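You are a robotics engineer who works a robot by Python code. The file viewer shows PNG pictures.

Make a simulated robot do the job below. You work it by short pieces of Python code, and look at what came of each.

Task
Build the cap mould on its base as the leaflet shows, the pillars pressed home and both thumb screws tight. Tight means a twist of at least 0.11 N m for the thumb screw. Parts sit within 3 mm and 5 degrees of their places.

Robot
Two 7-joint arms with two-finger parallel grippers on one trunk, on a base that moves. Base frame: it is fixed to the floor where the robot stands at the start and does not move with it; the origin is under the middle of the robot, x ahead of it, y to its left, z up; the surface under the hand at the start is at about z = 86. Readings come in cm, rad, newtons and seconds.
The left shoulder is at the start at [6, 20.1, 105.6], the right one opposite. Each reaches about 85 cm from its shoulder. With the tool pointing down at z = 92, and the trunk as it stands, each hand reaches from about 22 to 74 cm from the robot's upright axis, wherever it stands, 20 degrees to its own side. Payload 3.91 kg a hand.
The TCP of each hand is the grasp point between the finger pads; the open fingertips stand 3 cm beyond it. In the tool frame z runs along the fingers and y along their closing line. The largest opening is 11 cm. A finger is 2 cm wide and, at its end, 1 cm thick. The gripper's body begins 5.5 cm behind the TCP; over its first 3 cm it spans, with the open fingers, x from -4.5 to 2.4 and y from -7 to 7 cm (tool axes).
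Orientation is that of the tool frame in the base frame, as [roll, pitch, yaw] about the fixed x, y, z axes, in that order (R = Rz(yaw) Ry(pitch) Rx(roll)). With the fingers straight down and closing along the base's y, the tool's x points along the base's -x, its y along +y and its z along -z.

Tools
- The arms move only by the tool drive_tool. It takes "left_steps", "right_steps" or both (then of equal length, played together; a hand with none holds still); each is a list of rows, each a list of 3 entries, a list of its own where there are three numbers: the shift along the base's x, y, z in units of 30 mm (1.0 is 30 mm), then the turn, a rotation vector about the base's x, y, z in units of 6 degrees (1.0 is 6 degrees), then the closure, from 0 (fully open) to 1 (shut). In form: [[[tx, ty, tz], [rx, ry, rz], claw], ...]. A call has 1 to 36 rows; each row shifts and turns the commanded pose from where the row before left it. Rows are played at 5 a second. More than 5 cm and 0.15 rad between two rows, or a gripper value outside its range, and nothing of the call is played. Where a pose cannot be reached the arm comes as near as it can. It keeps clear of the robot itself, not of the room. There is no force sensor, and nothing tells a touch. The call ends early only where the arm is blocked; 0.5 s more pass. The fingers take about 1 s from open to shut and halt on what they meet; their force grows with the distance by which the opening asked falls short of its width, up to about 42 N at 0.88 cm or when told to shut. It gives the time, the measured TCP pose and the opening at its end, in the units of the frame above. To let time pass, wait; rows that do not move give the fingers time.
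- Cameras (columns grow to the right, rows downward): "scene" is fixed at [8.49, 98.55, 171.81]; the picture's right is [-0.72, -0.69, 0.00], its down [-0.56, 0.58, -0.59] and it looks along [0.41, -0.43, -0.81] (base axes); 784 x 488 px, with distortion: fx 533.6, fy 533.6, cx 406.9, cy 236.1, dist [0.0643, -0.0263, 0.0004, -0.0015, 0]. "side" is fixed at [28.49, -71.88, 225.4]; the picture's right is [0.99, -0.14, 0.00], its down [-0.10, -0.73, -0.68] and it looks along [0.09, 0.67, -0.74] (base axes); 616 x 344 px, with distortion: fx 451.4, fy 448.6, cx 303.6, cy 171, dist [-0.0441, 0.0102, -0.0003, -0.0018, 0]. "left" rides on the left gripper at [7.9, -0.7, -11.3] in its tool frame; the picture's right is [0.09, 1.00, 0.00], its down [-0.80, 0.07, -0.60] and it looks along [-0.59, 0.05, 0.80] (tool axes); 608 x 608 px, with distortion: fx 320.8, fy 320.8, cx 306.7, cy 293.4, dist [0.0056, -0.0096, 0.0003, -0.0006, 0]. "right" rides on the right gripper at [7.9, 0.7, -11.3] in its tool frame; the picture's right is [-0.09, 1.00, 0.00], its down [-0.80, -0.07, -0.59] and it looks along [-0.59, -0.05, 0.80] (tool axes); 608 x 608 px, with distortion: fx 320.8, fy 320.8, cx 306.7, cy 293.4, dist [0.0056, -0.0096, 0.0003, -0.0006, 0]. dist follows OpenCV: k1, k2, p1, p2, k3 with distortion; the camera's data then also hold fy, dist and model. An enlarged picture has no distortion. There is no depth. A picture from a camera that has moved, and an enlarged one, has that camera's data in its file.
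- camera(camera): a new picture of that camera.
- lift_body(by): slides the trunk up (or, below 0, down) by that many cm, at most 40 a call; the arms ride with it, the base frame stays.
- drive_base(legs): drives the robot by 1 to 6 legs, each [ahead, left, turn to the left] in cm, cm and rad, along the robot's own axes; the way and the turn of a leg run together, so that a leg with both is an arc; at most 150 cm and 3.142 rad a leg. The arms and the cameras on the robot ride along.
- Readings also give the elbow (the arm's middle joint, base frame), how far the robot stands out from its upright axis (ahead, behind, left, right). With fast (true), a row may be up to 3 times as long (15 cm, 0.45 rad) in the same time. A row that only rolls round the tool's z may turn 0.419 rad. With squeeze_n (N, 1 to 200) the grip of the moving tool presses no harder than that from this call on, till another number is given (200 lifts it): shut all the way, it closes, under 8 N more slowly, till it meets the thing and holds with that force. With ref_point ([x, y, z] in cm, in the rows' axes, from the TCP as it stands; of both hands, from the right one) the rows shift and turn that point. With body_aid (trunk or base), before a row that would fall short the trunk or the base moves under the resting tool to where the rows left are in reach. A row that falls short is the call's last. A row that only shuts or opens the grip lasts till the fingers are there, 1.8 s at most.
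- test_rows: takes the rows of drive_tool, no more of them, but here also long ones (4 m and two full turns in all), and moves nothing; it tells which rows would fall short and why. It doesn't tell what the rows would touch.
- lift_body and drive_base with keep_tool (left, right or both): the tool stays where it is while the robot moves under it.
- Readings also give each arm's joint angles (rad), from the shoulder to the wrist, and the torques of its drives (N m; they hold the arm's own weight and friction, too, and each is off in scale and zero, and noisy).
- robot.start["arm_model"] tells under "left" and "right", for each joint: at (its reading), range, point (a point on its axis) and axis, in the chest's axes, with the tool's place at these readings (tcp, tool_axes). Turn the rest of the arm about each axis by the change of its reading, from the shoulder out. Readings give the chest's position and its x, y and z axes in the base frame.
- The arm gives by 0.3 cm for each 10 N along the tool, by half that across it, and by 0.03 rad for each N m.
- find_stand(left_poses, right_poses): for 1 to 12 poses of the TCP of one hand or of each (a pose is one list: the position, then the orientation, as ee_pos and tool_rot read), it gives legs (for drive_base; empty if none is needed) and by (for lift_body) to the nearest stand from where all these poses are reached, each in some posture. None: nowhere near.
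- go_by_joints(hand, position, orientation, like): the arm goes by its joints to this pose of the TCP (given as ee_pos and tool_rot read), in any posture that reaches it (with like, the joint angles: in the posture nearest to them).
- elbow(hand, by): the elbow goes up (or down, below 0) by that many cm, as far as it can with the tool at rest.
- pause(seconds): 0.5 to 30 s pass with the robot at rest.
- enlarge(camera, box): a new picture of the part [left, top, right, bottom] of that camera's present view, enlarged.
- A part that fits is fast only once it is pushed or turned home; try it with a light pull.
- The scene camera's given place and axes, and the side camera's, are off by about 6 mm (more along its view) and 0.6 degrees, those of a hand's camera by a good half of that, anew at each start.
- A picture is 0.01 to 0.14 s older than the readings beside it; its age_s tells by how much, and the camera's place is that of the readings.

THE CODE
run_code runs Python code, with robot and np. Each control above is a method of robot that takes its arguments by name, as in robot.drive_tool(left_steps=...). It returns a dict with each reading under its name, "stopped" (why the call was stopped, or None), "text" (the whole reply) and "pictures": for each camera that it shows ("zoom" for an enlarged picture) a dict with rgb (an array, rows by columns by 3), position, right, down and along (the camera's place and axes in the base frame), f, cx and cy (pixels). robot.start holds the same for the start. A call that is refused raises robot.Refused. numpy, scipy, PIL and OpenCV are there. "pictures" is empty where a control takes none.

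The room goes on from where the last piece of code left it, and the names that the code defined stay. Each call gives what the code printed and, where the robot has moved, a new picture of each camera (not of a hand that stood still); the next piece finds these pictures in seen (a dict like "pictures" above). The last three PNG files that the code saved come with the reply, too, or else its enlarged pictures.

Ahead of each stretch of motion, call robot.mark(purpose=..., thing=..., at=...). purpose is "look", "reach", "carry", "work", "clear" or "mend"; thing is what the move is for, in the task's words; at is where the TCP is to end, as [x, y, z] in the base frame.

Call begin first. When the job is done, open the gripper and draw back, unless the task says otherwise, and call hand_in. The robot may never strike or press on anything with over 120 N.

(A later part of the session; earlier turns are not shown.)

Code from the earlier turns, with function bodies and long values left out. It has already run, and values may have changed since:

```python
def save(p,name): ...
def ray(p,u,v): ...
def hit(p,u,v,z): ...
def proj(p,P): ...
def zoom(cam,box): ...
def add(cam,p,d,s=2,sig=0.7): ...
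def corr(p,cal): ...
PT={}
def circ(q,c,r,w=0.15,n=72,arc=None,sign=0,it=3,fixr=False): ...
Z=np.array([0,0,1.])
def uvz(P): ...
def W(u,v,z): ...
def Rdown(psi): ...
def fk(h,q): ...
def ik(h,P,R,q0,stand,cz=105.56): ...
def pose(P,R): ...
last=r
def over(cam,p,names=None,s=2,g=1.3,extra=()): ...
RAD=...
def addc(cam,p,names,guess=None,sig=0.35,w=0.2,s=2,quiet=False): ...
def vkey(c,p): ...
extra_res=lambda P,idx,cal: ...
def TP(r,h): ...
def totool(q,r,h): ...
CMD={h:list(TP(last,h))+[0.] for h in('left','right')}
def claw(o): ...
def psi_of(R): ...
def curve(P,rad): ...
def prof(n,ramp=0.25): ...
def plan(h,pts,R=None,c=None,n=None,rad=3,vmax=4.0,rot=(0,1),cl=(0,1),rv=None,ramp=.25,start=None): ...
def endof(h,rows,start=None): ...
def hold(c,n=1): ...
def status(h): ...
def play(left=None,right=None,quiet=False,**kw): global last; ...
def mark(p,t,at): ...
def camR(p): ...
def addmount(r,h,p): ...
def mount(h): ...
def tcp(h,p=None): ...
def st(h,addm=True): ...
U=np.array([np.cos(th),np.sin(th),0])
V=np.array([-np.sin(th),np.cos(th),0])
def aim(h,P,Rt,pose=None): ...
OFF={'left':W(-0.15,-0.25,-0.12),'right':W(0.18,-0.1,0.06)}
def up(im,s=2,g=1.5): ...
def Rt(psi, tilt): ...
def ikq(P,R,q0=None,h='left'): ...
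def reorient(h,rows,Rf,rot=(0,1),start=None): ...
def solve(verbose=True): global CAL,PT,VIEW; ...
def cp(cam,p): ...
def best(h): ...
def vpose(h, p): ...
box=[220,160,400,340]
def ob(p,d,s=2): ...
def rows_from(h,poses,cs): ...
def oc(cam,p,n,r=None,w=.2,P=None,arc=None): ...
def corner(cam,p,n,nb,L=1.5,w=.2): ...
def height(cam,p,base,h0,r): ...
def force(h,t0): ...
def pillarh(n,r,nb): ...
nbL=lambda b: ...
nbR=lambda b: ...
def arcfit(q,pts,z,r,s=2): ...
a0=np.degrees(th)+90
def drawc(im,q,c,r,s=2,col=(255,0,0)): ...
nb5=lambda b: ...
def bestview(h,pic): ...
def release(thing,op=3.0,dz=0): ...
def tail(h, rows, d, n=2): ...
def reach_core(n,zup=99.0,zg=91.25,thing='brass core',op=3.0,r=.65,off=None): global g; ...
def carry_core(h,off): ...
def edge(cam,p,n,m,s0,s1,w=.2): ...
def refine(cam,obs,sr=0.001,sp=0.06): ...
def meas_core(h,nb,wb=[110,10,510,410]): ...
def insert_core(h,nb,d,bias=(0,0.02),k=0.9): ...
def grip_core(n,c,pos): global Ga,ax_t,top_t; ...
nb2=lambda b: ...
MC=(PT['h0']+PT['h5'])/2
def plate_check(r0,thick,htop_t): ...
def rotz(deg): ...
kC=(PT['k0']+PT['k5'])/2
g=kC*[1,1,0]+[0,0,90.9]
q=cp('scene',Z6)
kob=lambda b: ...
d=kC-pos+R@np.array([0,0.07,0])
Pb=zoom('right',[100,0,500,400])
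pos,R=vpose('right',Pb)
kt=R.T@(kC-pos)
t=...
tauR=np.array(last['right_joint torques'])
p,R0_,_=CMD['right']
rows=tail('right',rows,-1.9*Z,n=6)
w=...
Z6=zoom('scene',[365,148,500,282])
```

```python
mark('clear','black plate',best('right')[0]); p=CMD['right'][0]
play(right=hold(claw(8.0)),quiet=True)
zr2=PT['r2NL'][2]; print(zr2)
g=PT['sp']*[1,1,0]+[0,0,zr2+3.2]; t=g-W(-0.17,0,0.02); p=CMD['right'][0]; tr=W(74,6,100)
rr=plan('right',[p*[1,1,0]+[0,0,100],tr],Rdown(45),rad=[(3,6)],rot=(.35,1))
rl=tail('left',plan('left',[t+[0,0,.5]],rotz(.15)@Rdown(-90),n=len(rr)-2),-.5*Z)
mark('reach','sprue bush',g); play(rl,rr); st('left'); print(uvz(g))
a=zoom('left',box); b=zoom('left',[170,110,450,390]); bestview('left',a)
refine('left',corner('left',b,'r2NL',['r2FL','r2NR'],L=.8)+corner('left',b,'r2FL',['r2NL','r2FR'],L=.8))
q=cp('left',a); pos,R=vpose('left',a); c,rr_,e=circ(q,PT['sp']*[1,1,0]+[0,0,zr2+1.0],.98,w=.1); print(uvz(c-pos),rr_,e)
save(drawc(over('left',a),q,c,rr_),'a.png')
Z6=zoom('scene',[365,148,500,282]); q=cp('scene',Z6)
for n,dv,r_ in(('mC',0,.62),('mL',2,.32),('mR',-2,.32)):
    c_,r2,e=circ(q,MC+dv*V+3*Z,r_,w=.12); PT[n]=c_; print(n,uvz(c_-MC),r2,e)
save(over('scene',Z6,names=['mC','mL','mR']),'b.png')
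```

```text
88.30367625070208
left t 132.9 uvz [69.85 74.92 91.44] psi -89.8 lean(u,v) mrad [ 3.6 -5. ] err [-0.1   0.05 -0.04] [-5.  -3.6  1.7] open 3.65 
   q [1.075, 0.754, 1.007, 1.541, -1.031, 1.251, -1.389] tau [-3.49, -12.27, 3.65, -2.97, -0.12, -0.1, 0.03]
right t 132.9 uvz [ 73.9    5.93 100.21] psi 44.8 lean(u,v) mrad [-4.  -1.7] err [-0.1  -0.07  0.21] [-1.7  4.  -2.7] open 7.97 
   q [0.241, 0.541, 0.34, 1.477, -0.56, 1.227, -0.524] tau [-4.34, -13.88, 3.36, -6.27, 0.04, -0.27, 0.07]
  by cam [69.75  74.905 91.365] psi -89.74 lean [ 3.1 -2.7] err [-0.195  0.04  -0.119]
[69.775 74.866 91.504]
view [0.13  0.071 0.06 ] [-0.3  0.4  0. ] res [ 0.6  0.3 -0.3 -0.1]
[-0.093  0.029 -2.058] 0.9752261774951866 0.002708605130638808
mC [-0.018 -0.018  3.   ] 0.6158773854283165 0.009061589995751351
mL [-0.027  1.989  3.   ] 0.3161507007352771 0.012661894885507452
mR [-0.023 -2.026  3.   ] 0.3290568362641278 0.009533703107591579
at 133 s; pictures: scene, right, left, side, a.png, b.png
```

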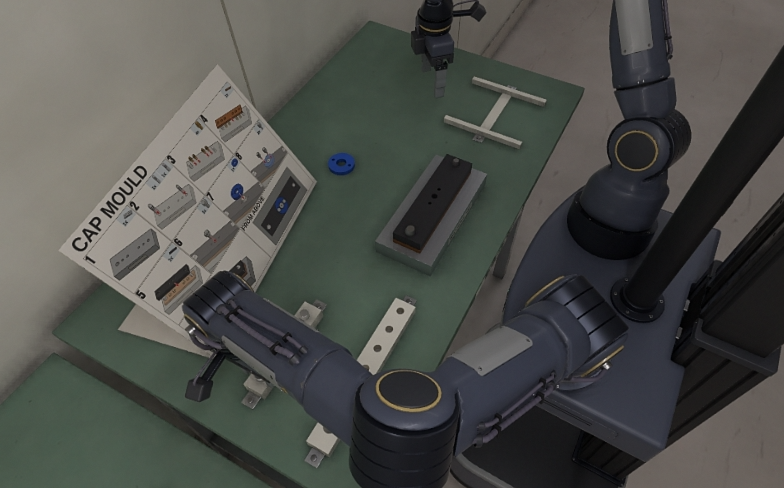

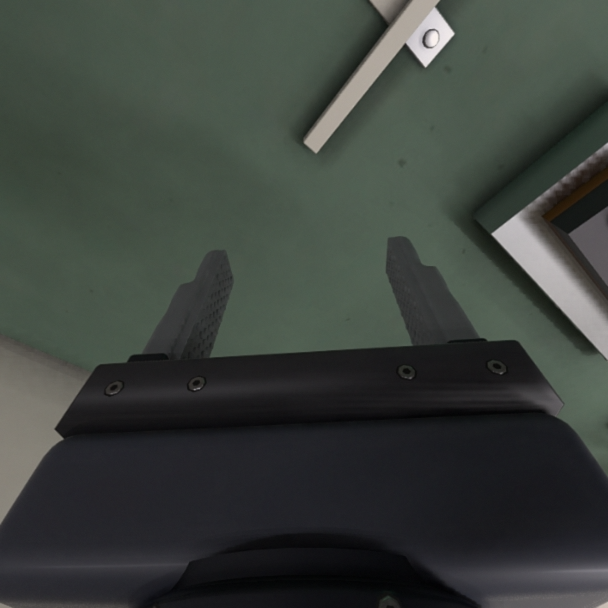

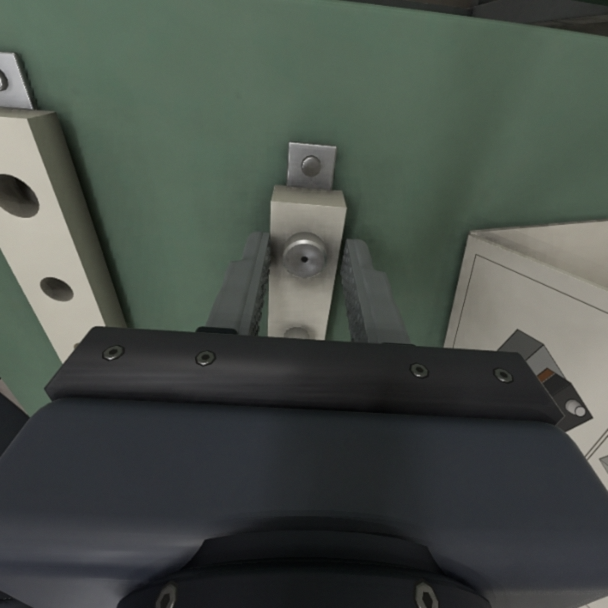

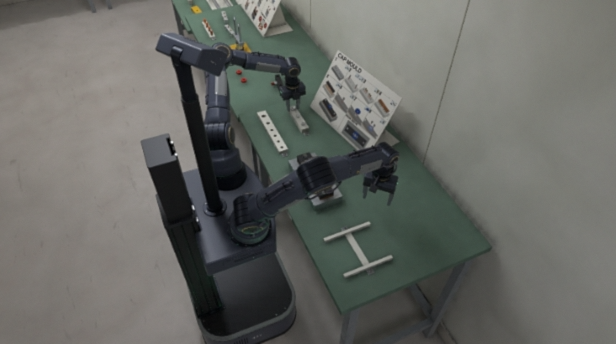

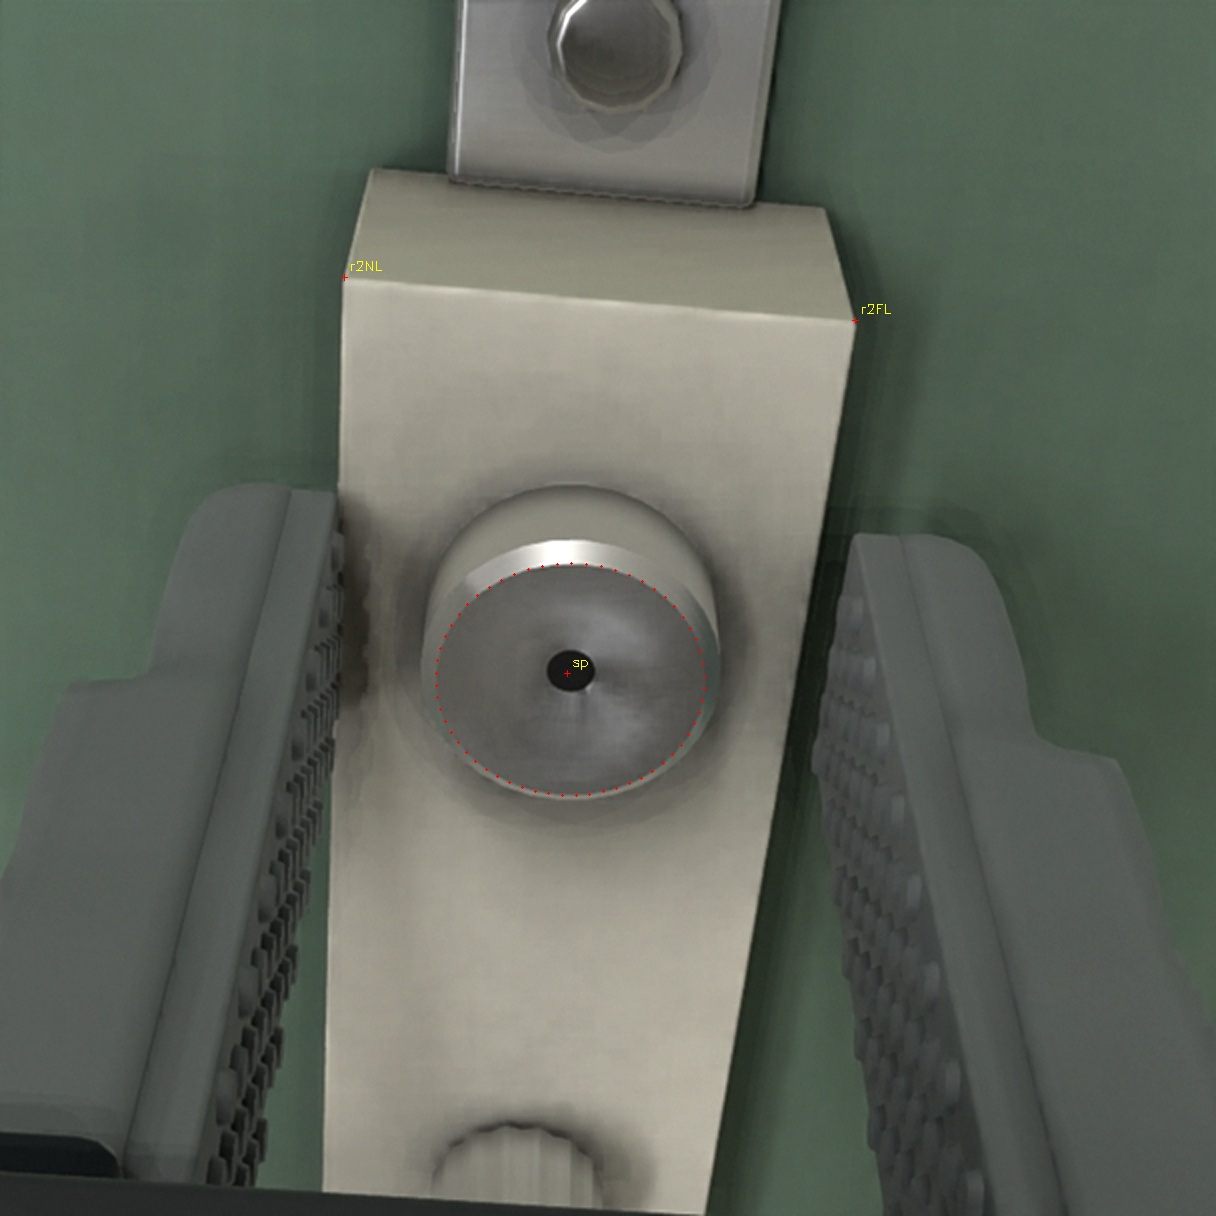

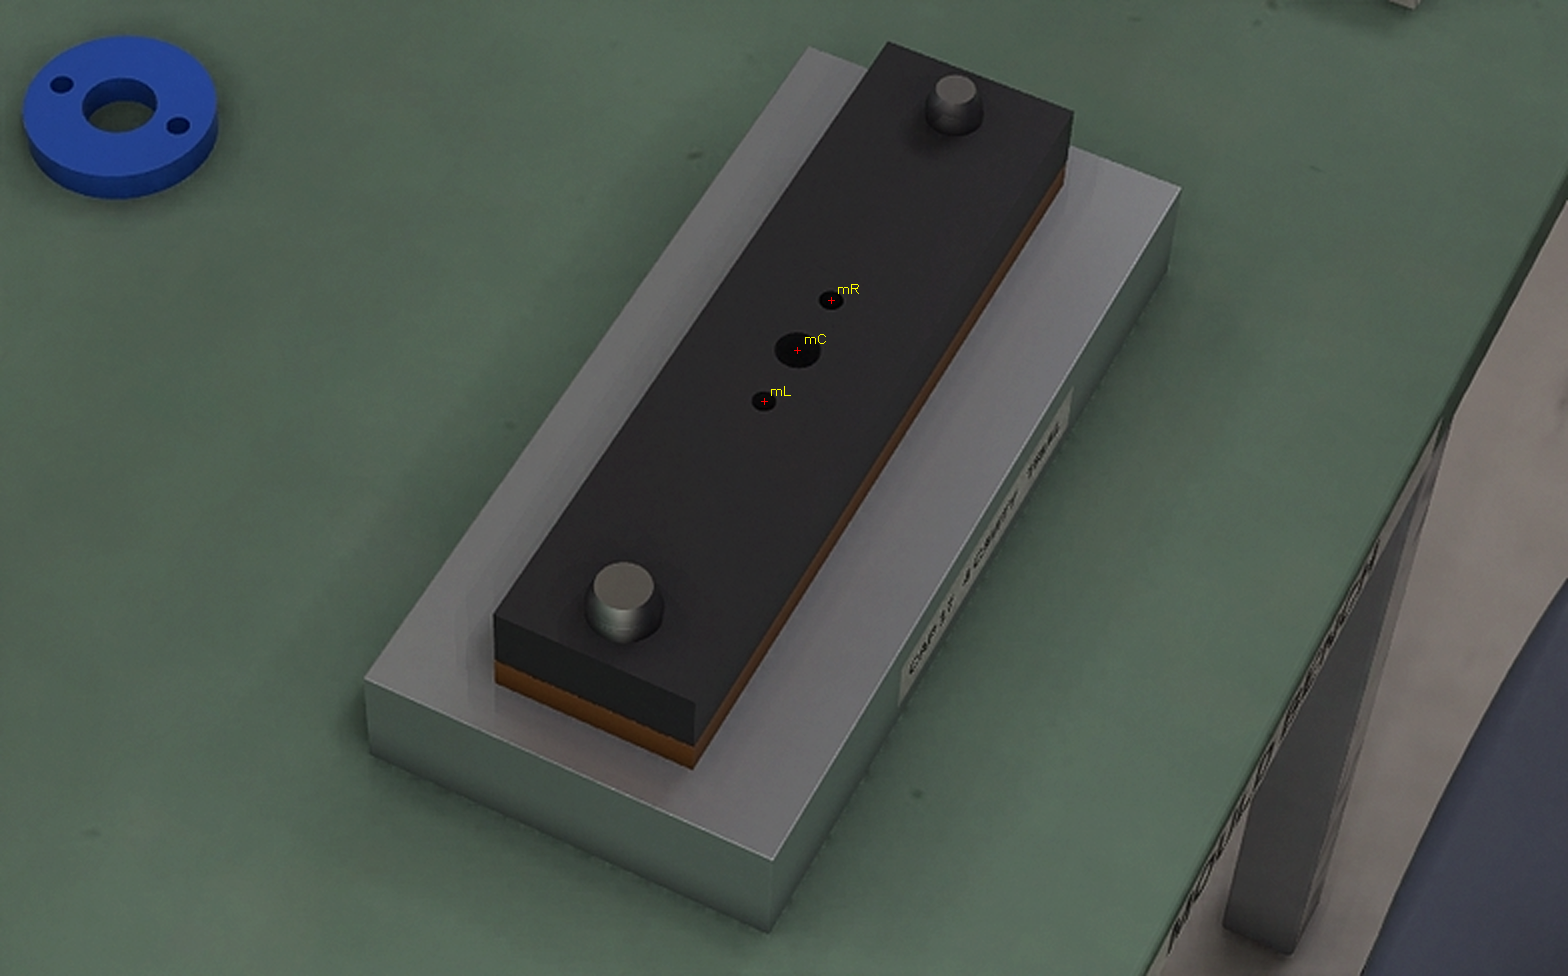

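```python
p=CMD['left'][0]; mark('reach','sprue bush',g)
play(plan('left',[p+W(-0.08,0.02,0.1)],c=claw(3.1),n=1)+hold(1.0)); st('left')
Ga=zoom('left',box); b=zoom('left',[170,110,450,390]); bestview('left',Ga)
refine('left',corner('left',b,'r2NL',['r2FL','r2NR'],L=.6)+corner('left',b,'r2FL',['r2NL','r2FR'],L=.6))
q=cp('left',Ga); pos,R=vpose('left',Ga); c,rr_,e=circ(q,c,.975,w=.08); top_t=R.T@(c-pos); ax_t=R.T@-Z; print(top_t,rr_,e,uvz(pos))
if last['left_opening']>1.9:
    hv=PT['mC']+[0,0,0.55+2.8+top_t[2]]-Rdown(-90)@(top_t*[1,1,0]); t=hv-W(-0.1,-0.05,0); p=CMD['left'][0]
    mark('carry','sprue bush',hv)
    play(tail('left',plan('left',[p*[1,1,0]+[0,0,101.5],t*[1,1,0]+[0,0,101.5],t+[0,0,.5]],rad=[(6,9),(5,3)],vmax=3.6),-.5*Z)); st('left')
    a=zoom('left',box); b=zoom('left',[110,0,510,400]); bestview('left',b)
    save(up(a['rgb'],2,2),'a.png'); save(over('left',b,s=1.5,g=1.6,names=['mC','mL','mR','h0']),'b.png')
```

```text
left t 134.3 uvz [69.82 74.97 91.48] psi -89.8 lean(u,v) mrad [ 0.6 -2. ] err [-0.05  0.08 -0.1 ] [-2.  -0.6  1.7] open 2.04 
   q [1.073, 0.754, 1.005, 1.538, -1.03, 1.257, -1.391] tau [-4.02, -12.86, 4.23, -2.73, -0.01, -0.53, 0.02]
  by cam [69.762 74.822 91.524] psi -89.71 lean [ 0.7 -4.1] err [-0.103 -0.064 -0.06 ]
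view [ 0.107 -0.105  0.066] [0.3 0.3 0. ] res [ 1.4  0.1 -1.  -0.4]
[-0.017 -0.136  2.102] 0.9869911614758088 0.02711040294461453 [69.868 74.88  91.406]
left t 139.7 uvz [60.75 30.8  98.15] psi -89.8 lean(u,v) mrad [ 2.6 -3. ] err [-0.23 -0.1   0.15] [-3.  -2.6  0.7] open 2.04 
   q [0.021, 0.846, 0.977, 1.803, -0.939, 1.312, -0.197] tau [-3.53, -10.26, 3.76, -3.06, 0.05, -0.07, -0.05]
  by cam [60.826 30.962 98.02 ] psi -89.76 lean [ 3.8 -2.9] err [-0.159  0.053  0.016]
at 140 s; pictures: scene, left, side, a.png, b.png
```

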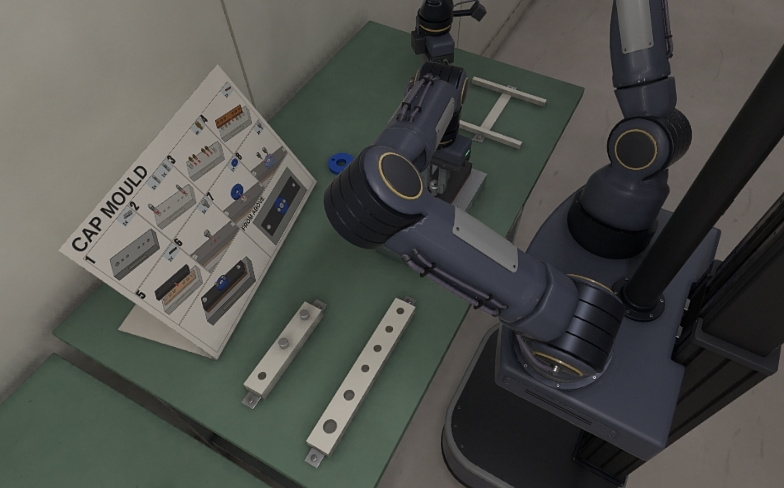

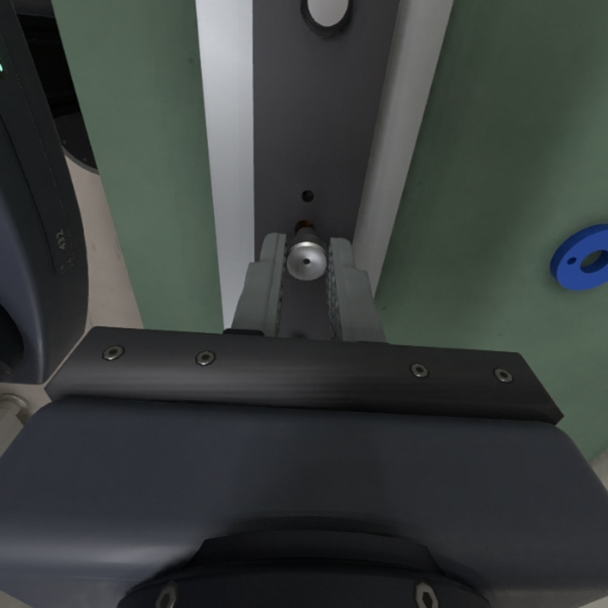

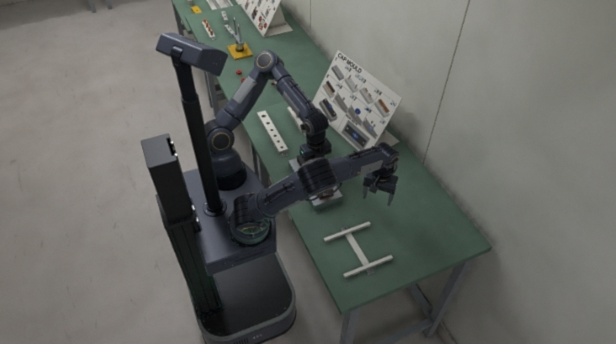

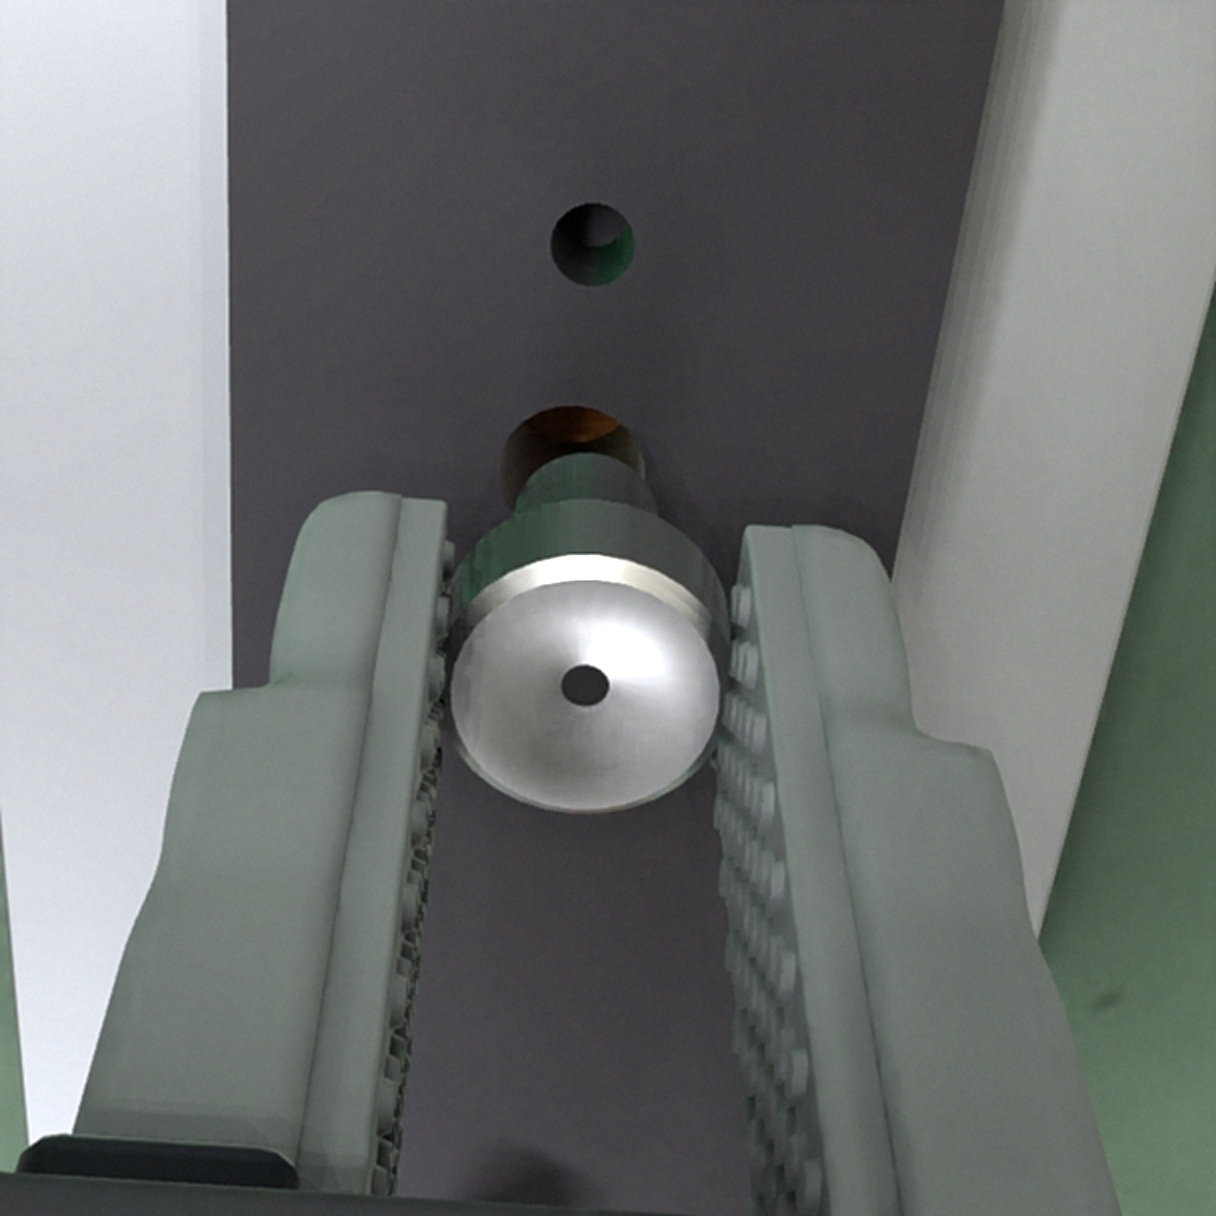

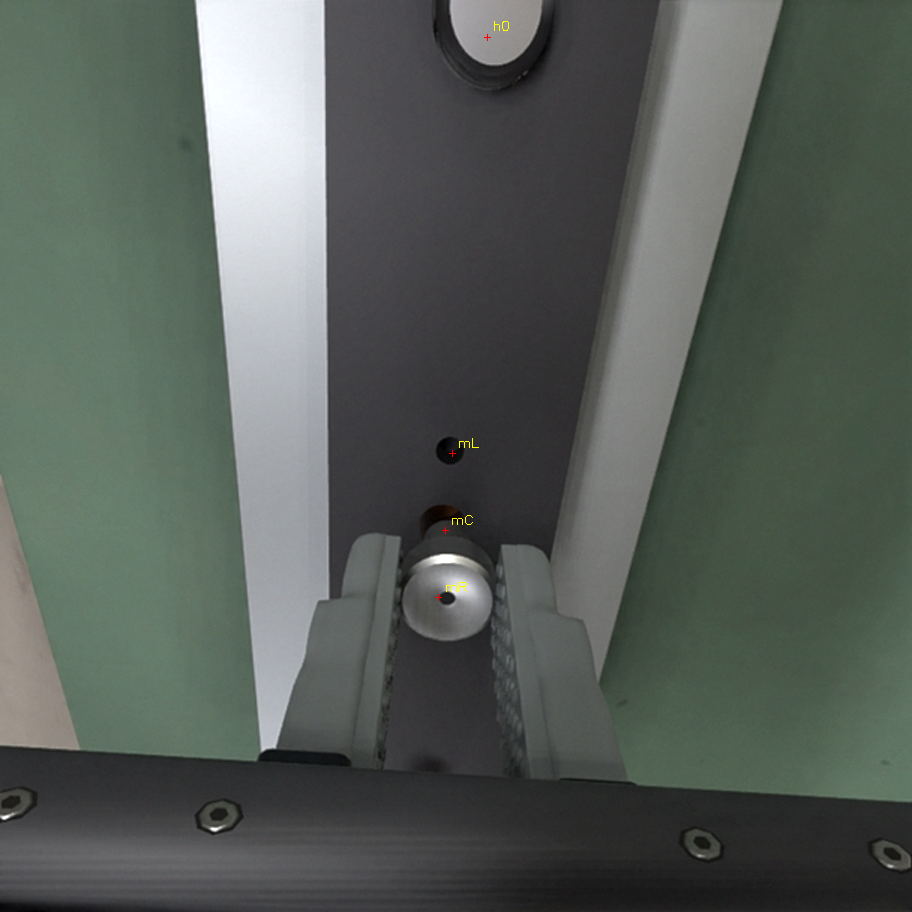

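```python
RAD.update(mC=.62,mL=.325,mR=.325)
PT['mL']=PT['mC']+2*V; PT['mR']=PT['mC']-2*V
nbm=lambda a,b:oc('left',a,'mL')+oc('left',b,'h0',P=PT['h0']+[0,0,4.03],r=.75,arc=(a0+180-70,a0+180+70))+edge('left',b,'bNL','bNR',5,13)+edge('left',b,'bFL','bFR',5,13)
def meas_sp():
    global top_t
    a=zoom('left',box); b=zoom('left',[110,0,510,400]); bestview('left',b); refine('left',nbm(a,b))
    pos,R=vpose('left',a); q=cp('left',a); c=hit(q,585/2,695/2,(pos+R@top_t)[2]); c,rr,e=circ(q,c,.975,w=.06); top_t=R.T@(c-pos)
    ft=c+2.7*R@ax_t; f_,_,e2=circ(q,ft,.59,w=.12,arc=(a0-55,a0+55),fixr=True); hc,_,e3=circ(q,PT['mC'],.62,w=.1,arc=(a0-70,a0+70),fixr=True)
    print('top',uvz(c-PT['mC']),top_t,round(rr,3),round(e,3),'foot',uvz(ft-PT['mC']),'seen',uvz(f_-PT['mC']),round(e2,3),'hole seen',uvz(hc-PT['mC']))
    im=up(a['rgb'],2,2); drawc(im,q,ft,.59); drawc(im,q,PT['mC'],.62,col=(0,255,0)); drawc(im,q,c,.975); save(im[100:1000,200:1000],'a.png'); return uvz(ft-PT['mC']),uvz(f_-PT['mC'])
d,d2=meas_sp()
```

```text
view [0.005 0.134 0.063] [-0.4 -0.5 -0.5] res [ 1.2  0.5  0.5 -0.  -0.7 -0.2 -0.8 -1.4]
top [ 0.116 -0.147  3.399] [-0.11   0.02   2.103] 0.985 0.004 foot [ 0.121 -0.146  0.699] seen [ 0.115 -0.048  0.699] 0.004 hole seen [-0.017  0.009  0.   ]
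at 140 s; pictures: a.png
```

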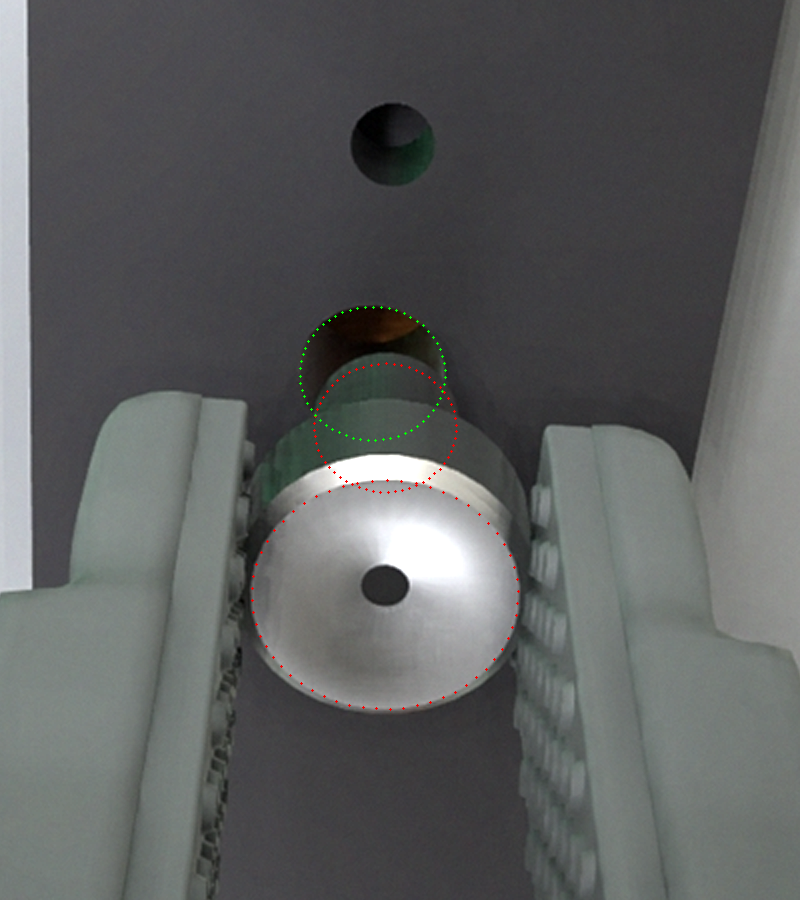

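```python
mark('carry','sprue bush',PT['mC']+[0,0,3.1])
p=CMD['left'][0]; play(plan('left',[p+W(-0.10,0.09,-0.3)],n=2),quiet=True)
d,d2=meas_sp(); d[:2]=d[:2]*.65+d2[:2]*.35+[0.015,0]
if np.hypot(*d[:2])<0.13:
    t0=np.array(last['left_joint torques']); p=CMD['left'][0]; k=.8
    rows=plan('left',[p-W(k*d[0],k*d[1],0.05)],n=1); rows+=plan('left',[p-W(k*d[0],k*d[1],d[2]+1.7+0.2)],n=6,start=endof('left',rows))
    play(rows); force('left',t0); pos,R=best('left'); print(uvz(pos+R@top_t-PT['mC']))
    save(up(zoom('left',box)['rgb'],1.2,2),'b.png')
```

```text
view [ 0.124  0.029 -0.051] [-0.  -0.3 -0.1] res [ 1.   0.7  0.8 -0.5 -0.3 -0.5 -0.8 -1.3]
top [ 0.109 -0.113  3.02 ] [-0.108  0.019  2.103] 0.984 0.003 foot [ 0.111 -0.106  0.32 ] seen [ 0.103 -0.013  0.32 ] 0.003 hole seen [-0.008  0.013  0.   ]
at 140 s; pictures: scene, left, side, a.png
```

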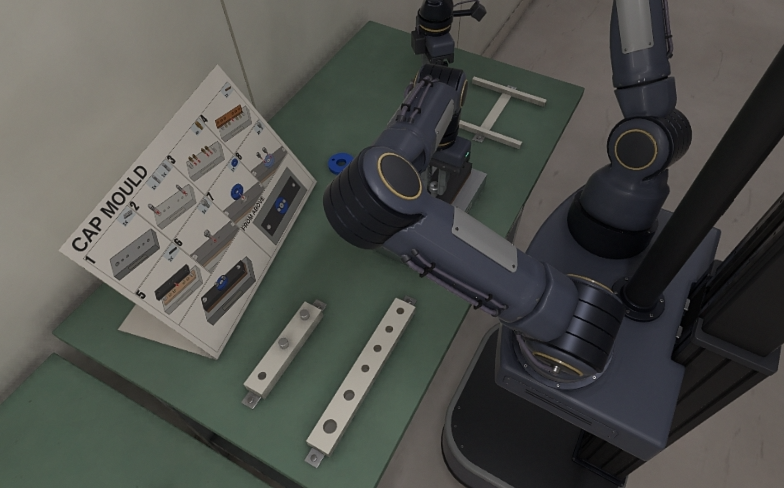

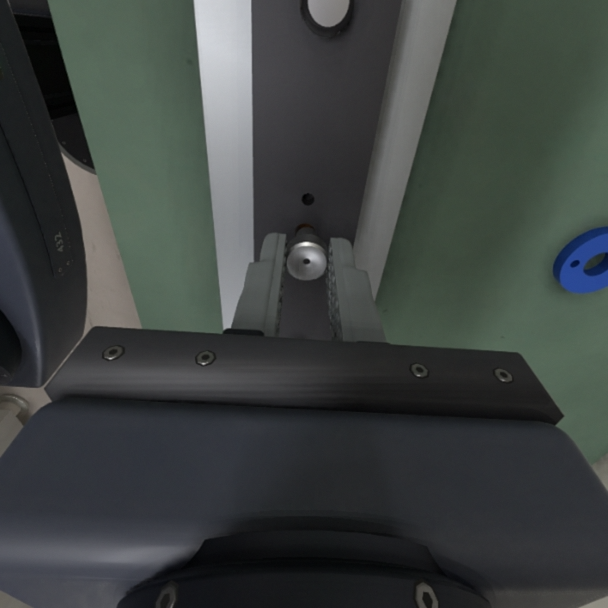

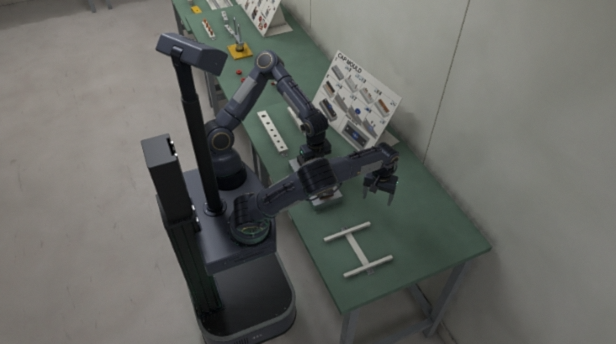

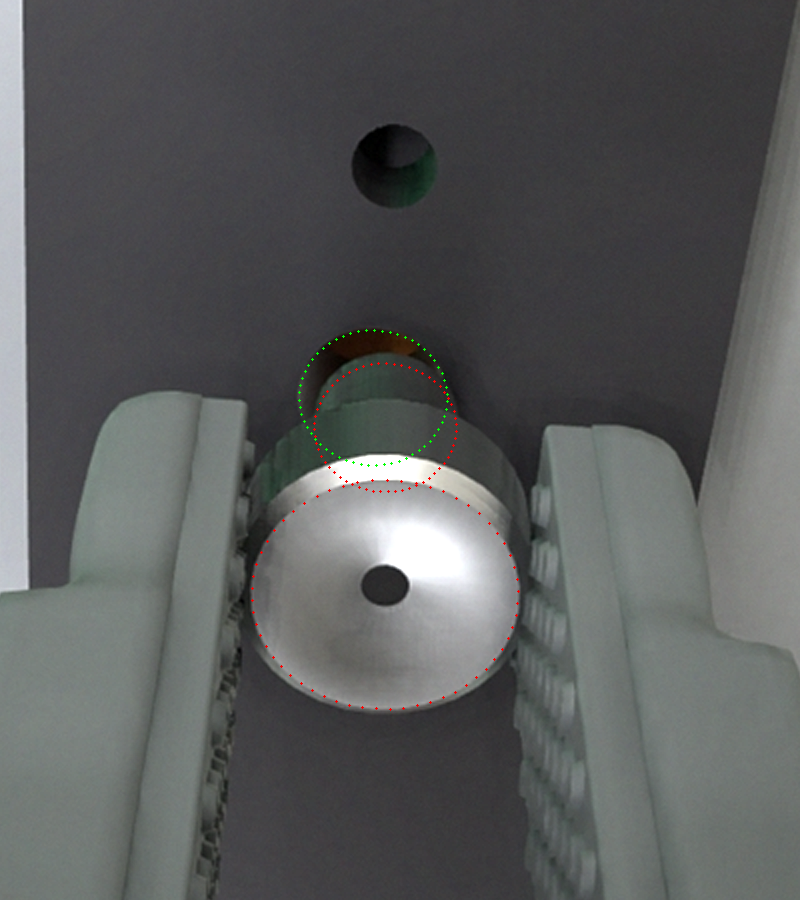

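```python
print(last['time_s'],uvz(CMD['left'][0]),d)
mark('carry','sprue bush',PT['mC']+[0,0,3.1])
p=CMD['left'][0]; play(plan('left',[p+W(-0.10,0.06,-0.03)],n=1),quiet=True)
d,d2=meas_sp(); d[:2]=d[:2]*.65+d2[:2]*.35+[0.01,0]; print(d)
if np.hypot(*d[:2])<0.11:
    t0=np.array(last['left_joint torques']); p=CMD['left'][0]; k=.7
    rows=plan('left',[p-W(k*d[0],k*d[1],0.08)],n=1); rows+=plan('left',[p-W(k*d[0],k*d[1],d[2]+1.7+0.2)],n=6,start=endof('left',rows))
    play(rows); force('left',t0); pos,R=best('left'); print(uvz(pos+R@top_t-PT['mC']))
    save(up(zoom('left',box)['rgb'],1.2,2),'b.png')
```

```text
140.4 [60.885 30.999 97.703] [ 0.124 -0.074  0.32 ]
view [ 0.133  0.003 -0.021] [ 0.  -0.  -0.3] res [ 1.1  0.6  0.4 -0.5 -0.3 -0.1 -0.8 -1.3]
top [ 0.012 -0.024  3.047] [-0.109  0.02   2.103] 0.984 0.003 foot [ 0.014 -0.019  0.347] seen [0.008 0.075 0.347] 0.003 hole seen [-0.011  0.013  0.   ]
[0.022 0.014 0.347]
left t 142.3 uvz [60.56 30.86 95.58] psi -89.8 lean(u,v) mrad [ 0.6 -3. ] err [-0.21 -0.19  0.15] [-3.  -0.6  0.7] open 2.04 
   q [0.023, 0.878, 0.937, 1.838, -0.981, 1.257, -0.173] tau [-2.94, -9.07, 2.81, -3.12, -0.23, -0.13, -0.04]
  force on thing (ahead,left,up) [ 2.3 -1.  -3.9] moment [ 0.15  0.23 -0.06]
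[-0.128 -0.101  0.94 ]
at 142 s; pictures: scene, left, side, a.png, b.png
```

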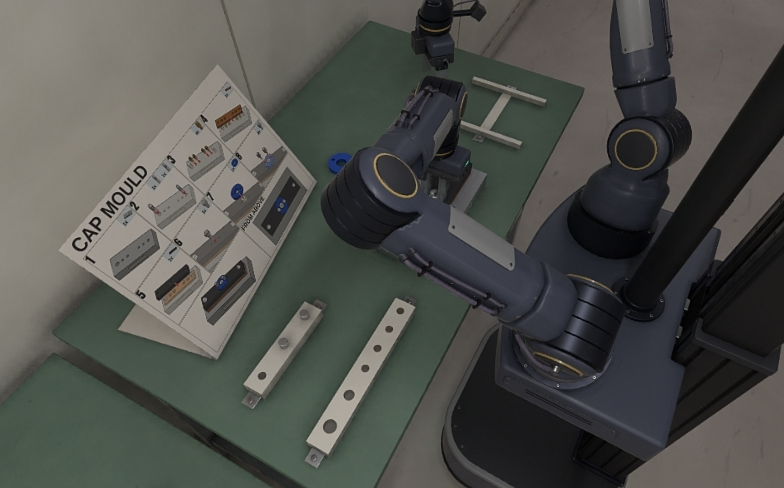

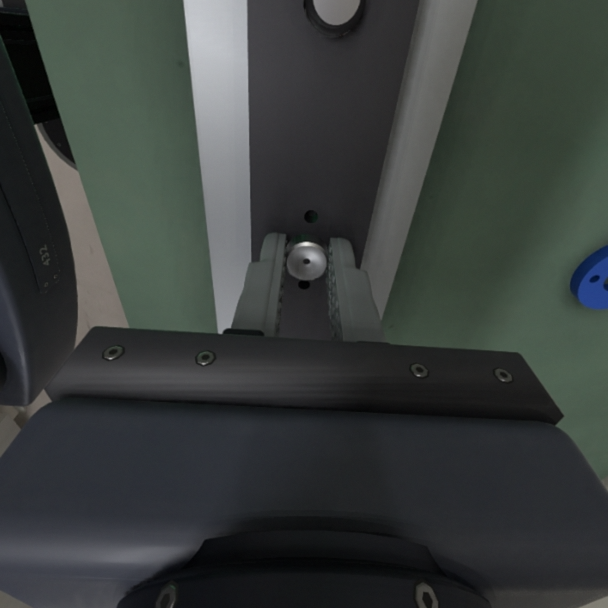

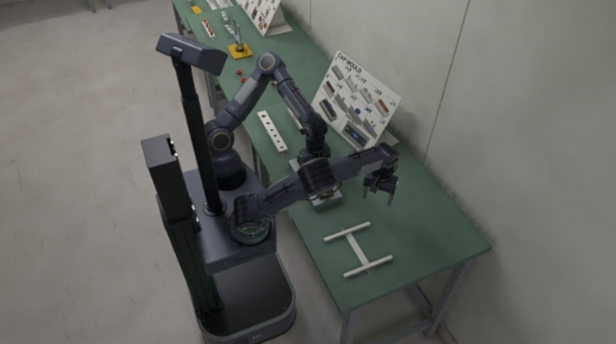

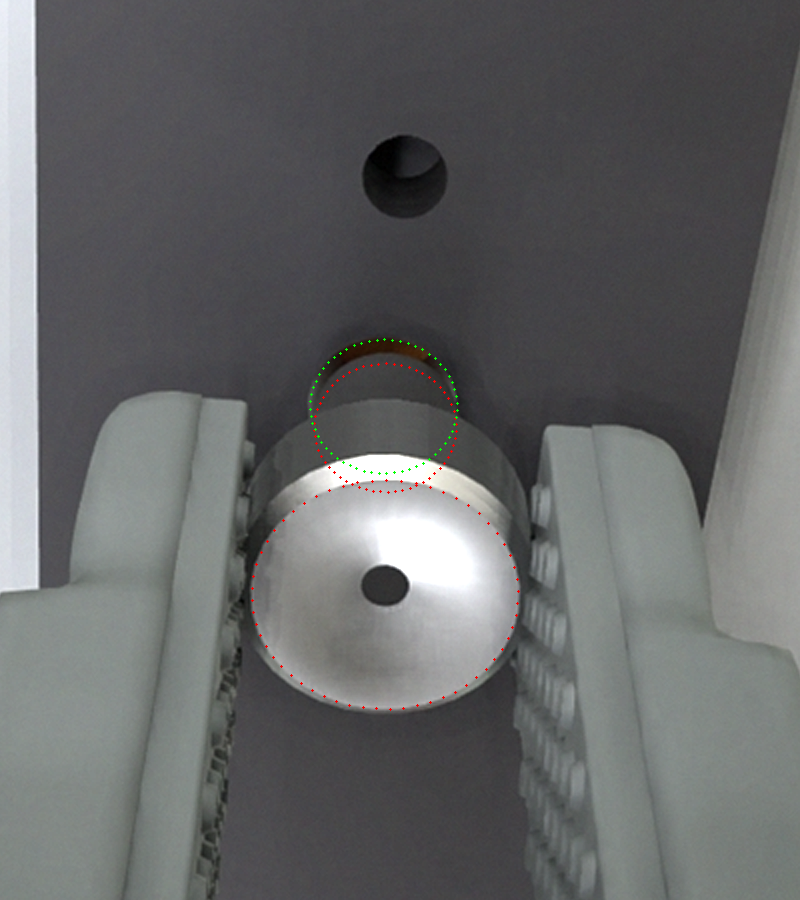

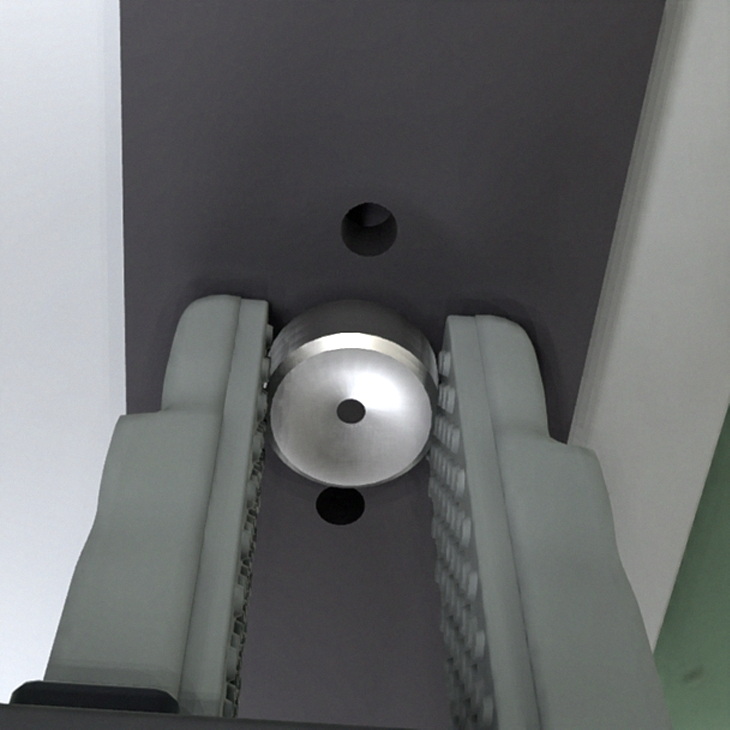

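```python
release('sprue bush',op=3.4,dz=0.1)
PS=78
gs=PT['s0']*[1,1,0]+[0,0,zr2+3.55]; t=gs-W(-0.15,0,0); p=CMD['left'][0]
n=24
rl=plan('left',[p*[1,1,0]+[0,0,100],t*[1,1,0]+[0,0,98],t+[0,0,.5]],None,claw(3.0),rad=[(2,6),(6,4)],n=n,ramp=.2)
fr=np.r_[0,prof(22,.06),1]
for r_,dd in zip(rl,np.diff(np.r_[0,fr])): r_[1]=[0.,0.,float((PS+90)*dd/6)]
rl=tail('left',rl,-.5*Z)
hd=PT['rgF']-PT['rgN']; psr=np.degrees(np.arctan2(hd@V,hd@U)); print(psr)
gr=PT['rgC']*[1,1,0]+[0,0,89.7]; tr=gr-W(-0.05,-0.1,0.1)
rr=hold(CMD['right'][2],6)+tail('right',plan('right',[tr+[0,0,7],tr+[0,0,.5]],Rdown(psr),claw(7.6),rad=[(9,5)],n=n-6,rot=(0,.8)),-.5*Z)
tx=robot.test_rows(left_steps=rl,right_steps=rr)['text']; print(tx)
if tx.startswith('every'):
    mark('reach','blue ring',gr); play(rl,rr); st('right'); st('left'); print(uvz(gr),uvz(gs))
    a=zoom('right',[205,165,405,365]); bestview('right',a); save(over('right',a,names=['rgC','rgF','rgN']),'a.png')
    b=zoom('left',box); bestview('left',b); save(over('left',b),'b.png')
    Z6=zoom('scene',[365,148,500,282]); save(over('scene',Z6,names=['mC','mL','mR'],extra=[]),'c.png')
```

```text
3.046675513722797
every row is in reach
left t 149.4 uvz [69.72 68.76 92.03] psi 78.0 lean(u,v) mrad [-4.9 -1. ] err [-0.19 -0.06  0.18] [-1.   4.9 -2.3] open 3.03 
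   q [0.579, 0.534, 0.368, 1.648, -0.641, 0.997, 1.463] tau [-3.58, -11.44, 2.41, -3.57, 0.0, 0.05, 0.02]
right t 149.4 uvz [84.91 27.72 89.58] psi 3.1 lean(u,v) mrad [2.  0.7] err [-0.09  0.11 -0.02] [ 0.7 -2.   0.5] open 7.67 
   q [-0.208, 1.152, 0.187, 0.925, -0.539, 1.227, 0.454] tau [-6.1, -18.5, 3.01, -6.66, 0.1, -0.15, 0.07]
  by cam [84.966 27.757 89.547] psi 3.02 lean [2.8 0.9] err [-0.032  0.142 -0.053]
  by cam [69.735 68.686 92.003] psi 77.97 lean [-8.3  1.8] err [-0.172 -0.133  0.149]
[84.948 27.516 89.7  ] [69.757 68.819 91.854]
at 149 s; pictures: scene, right, left, side, a.png, b.png, c.png
```

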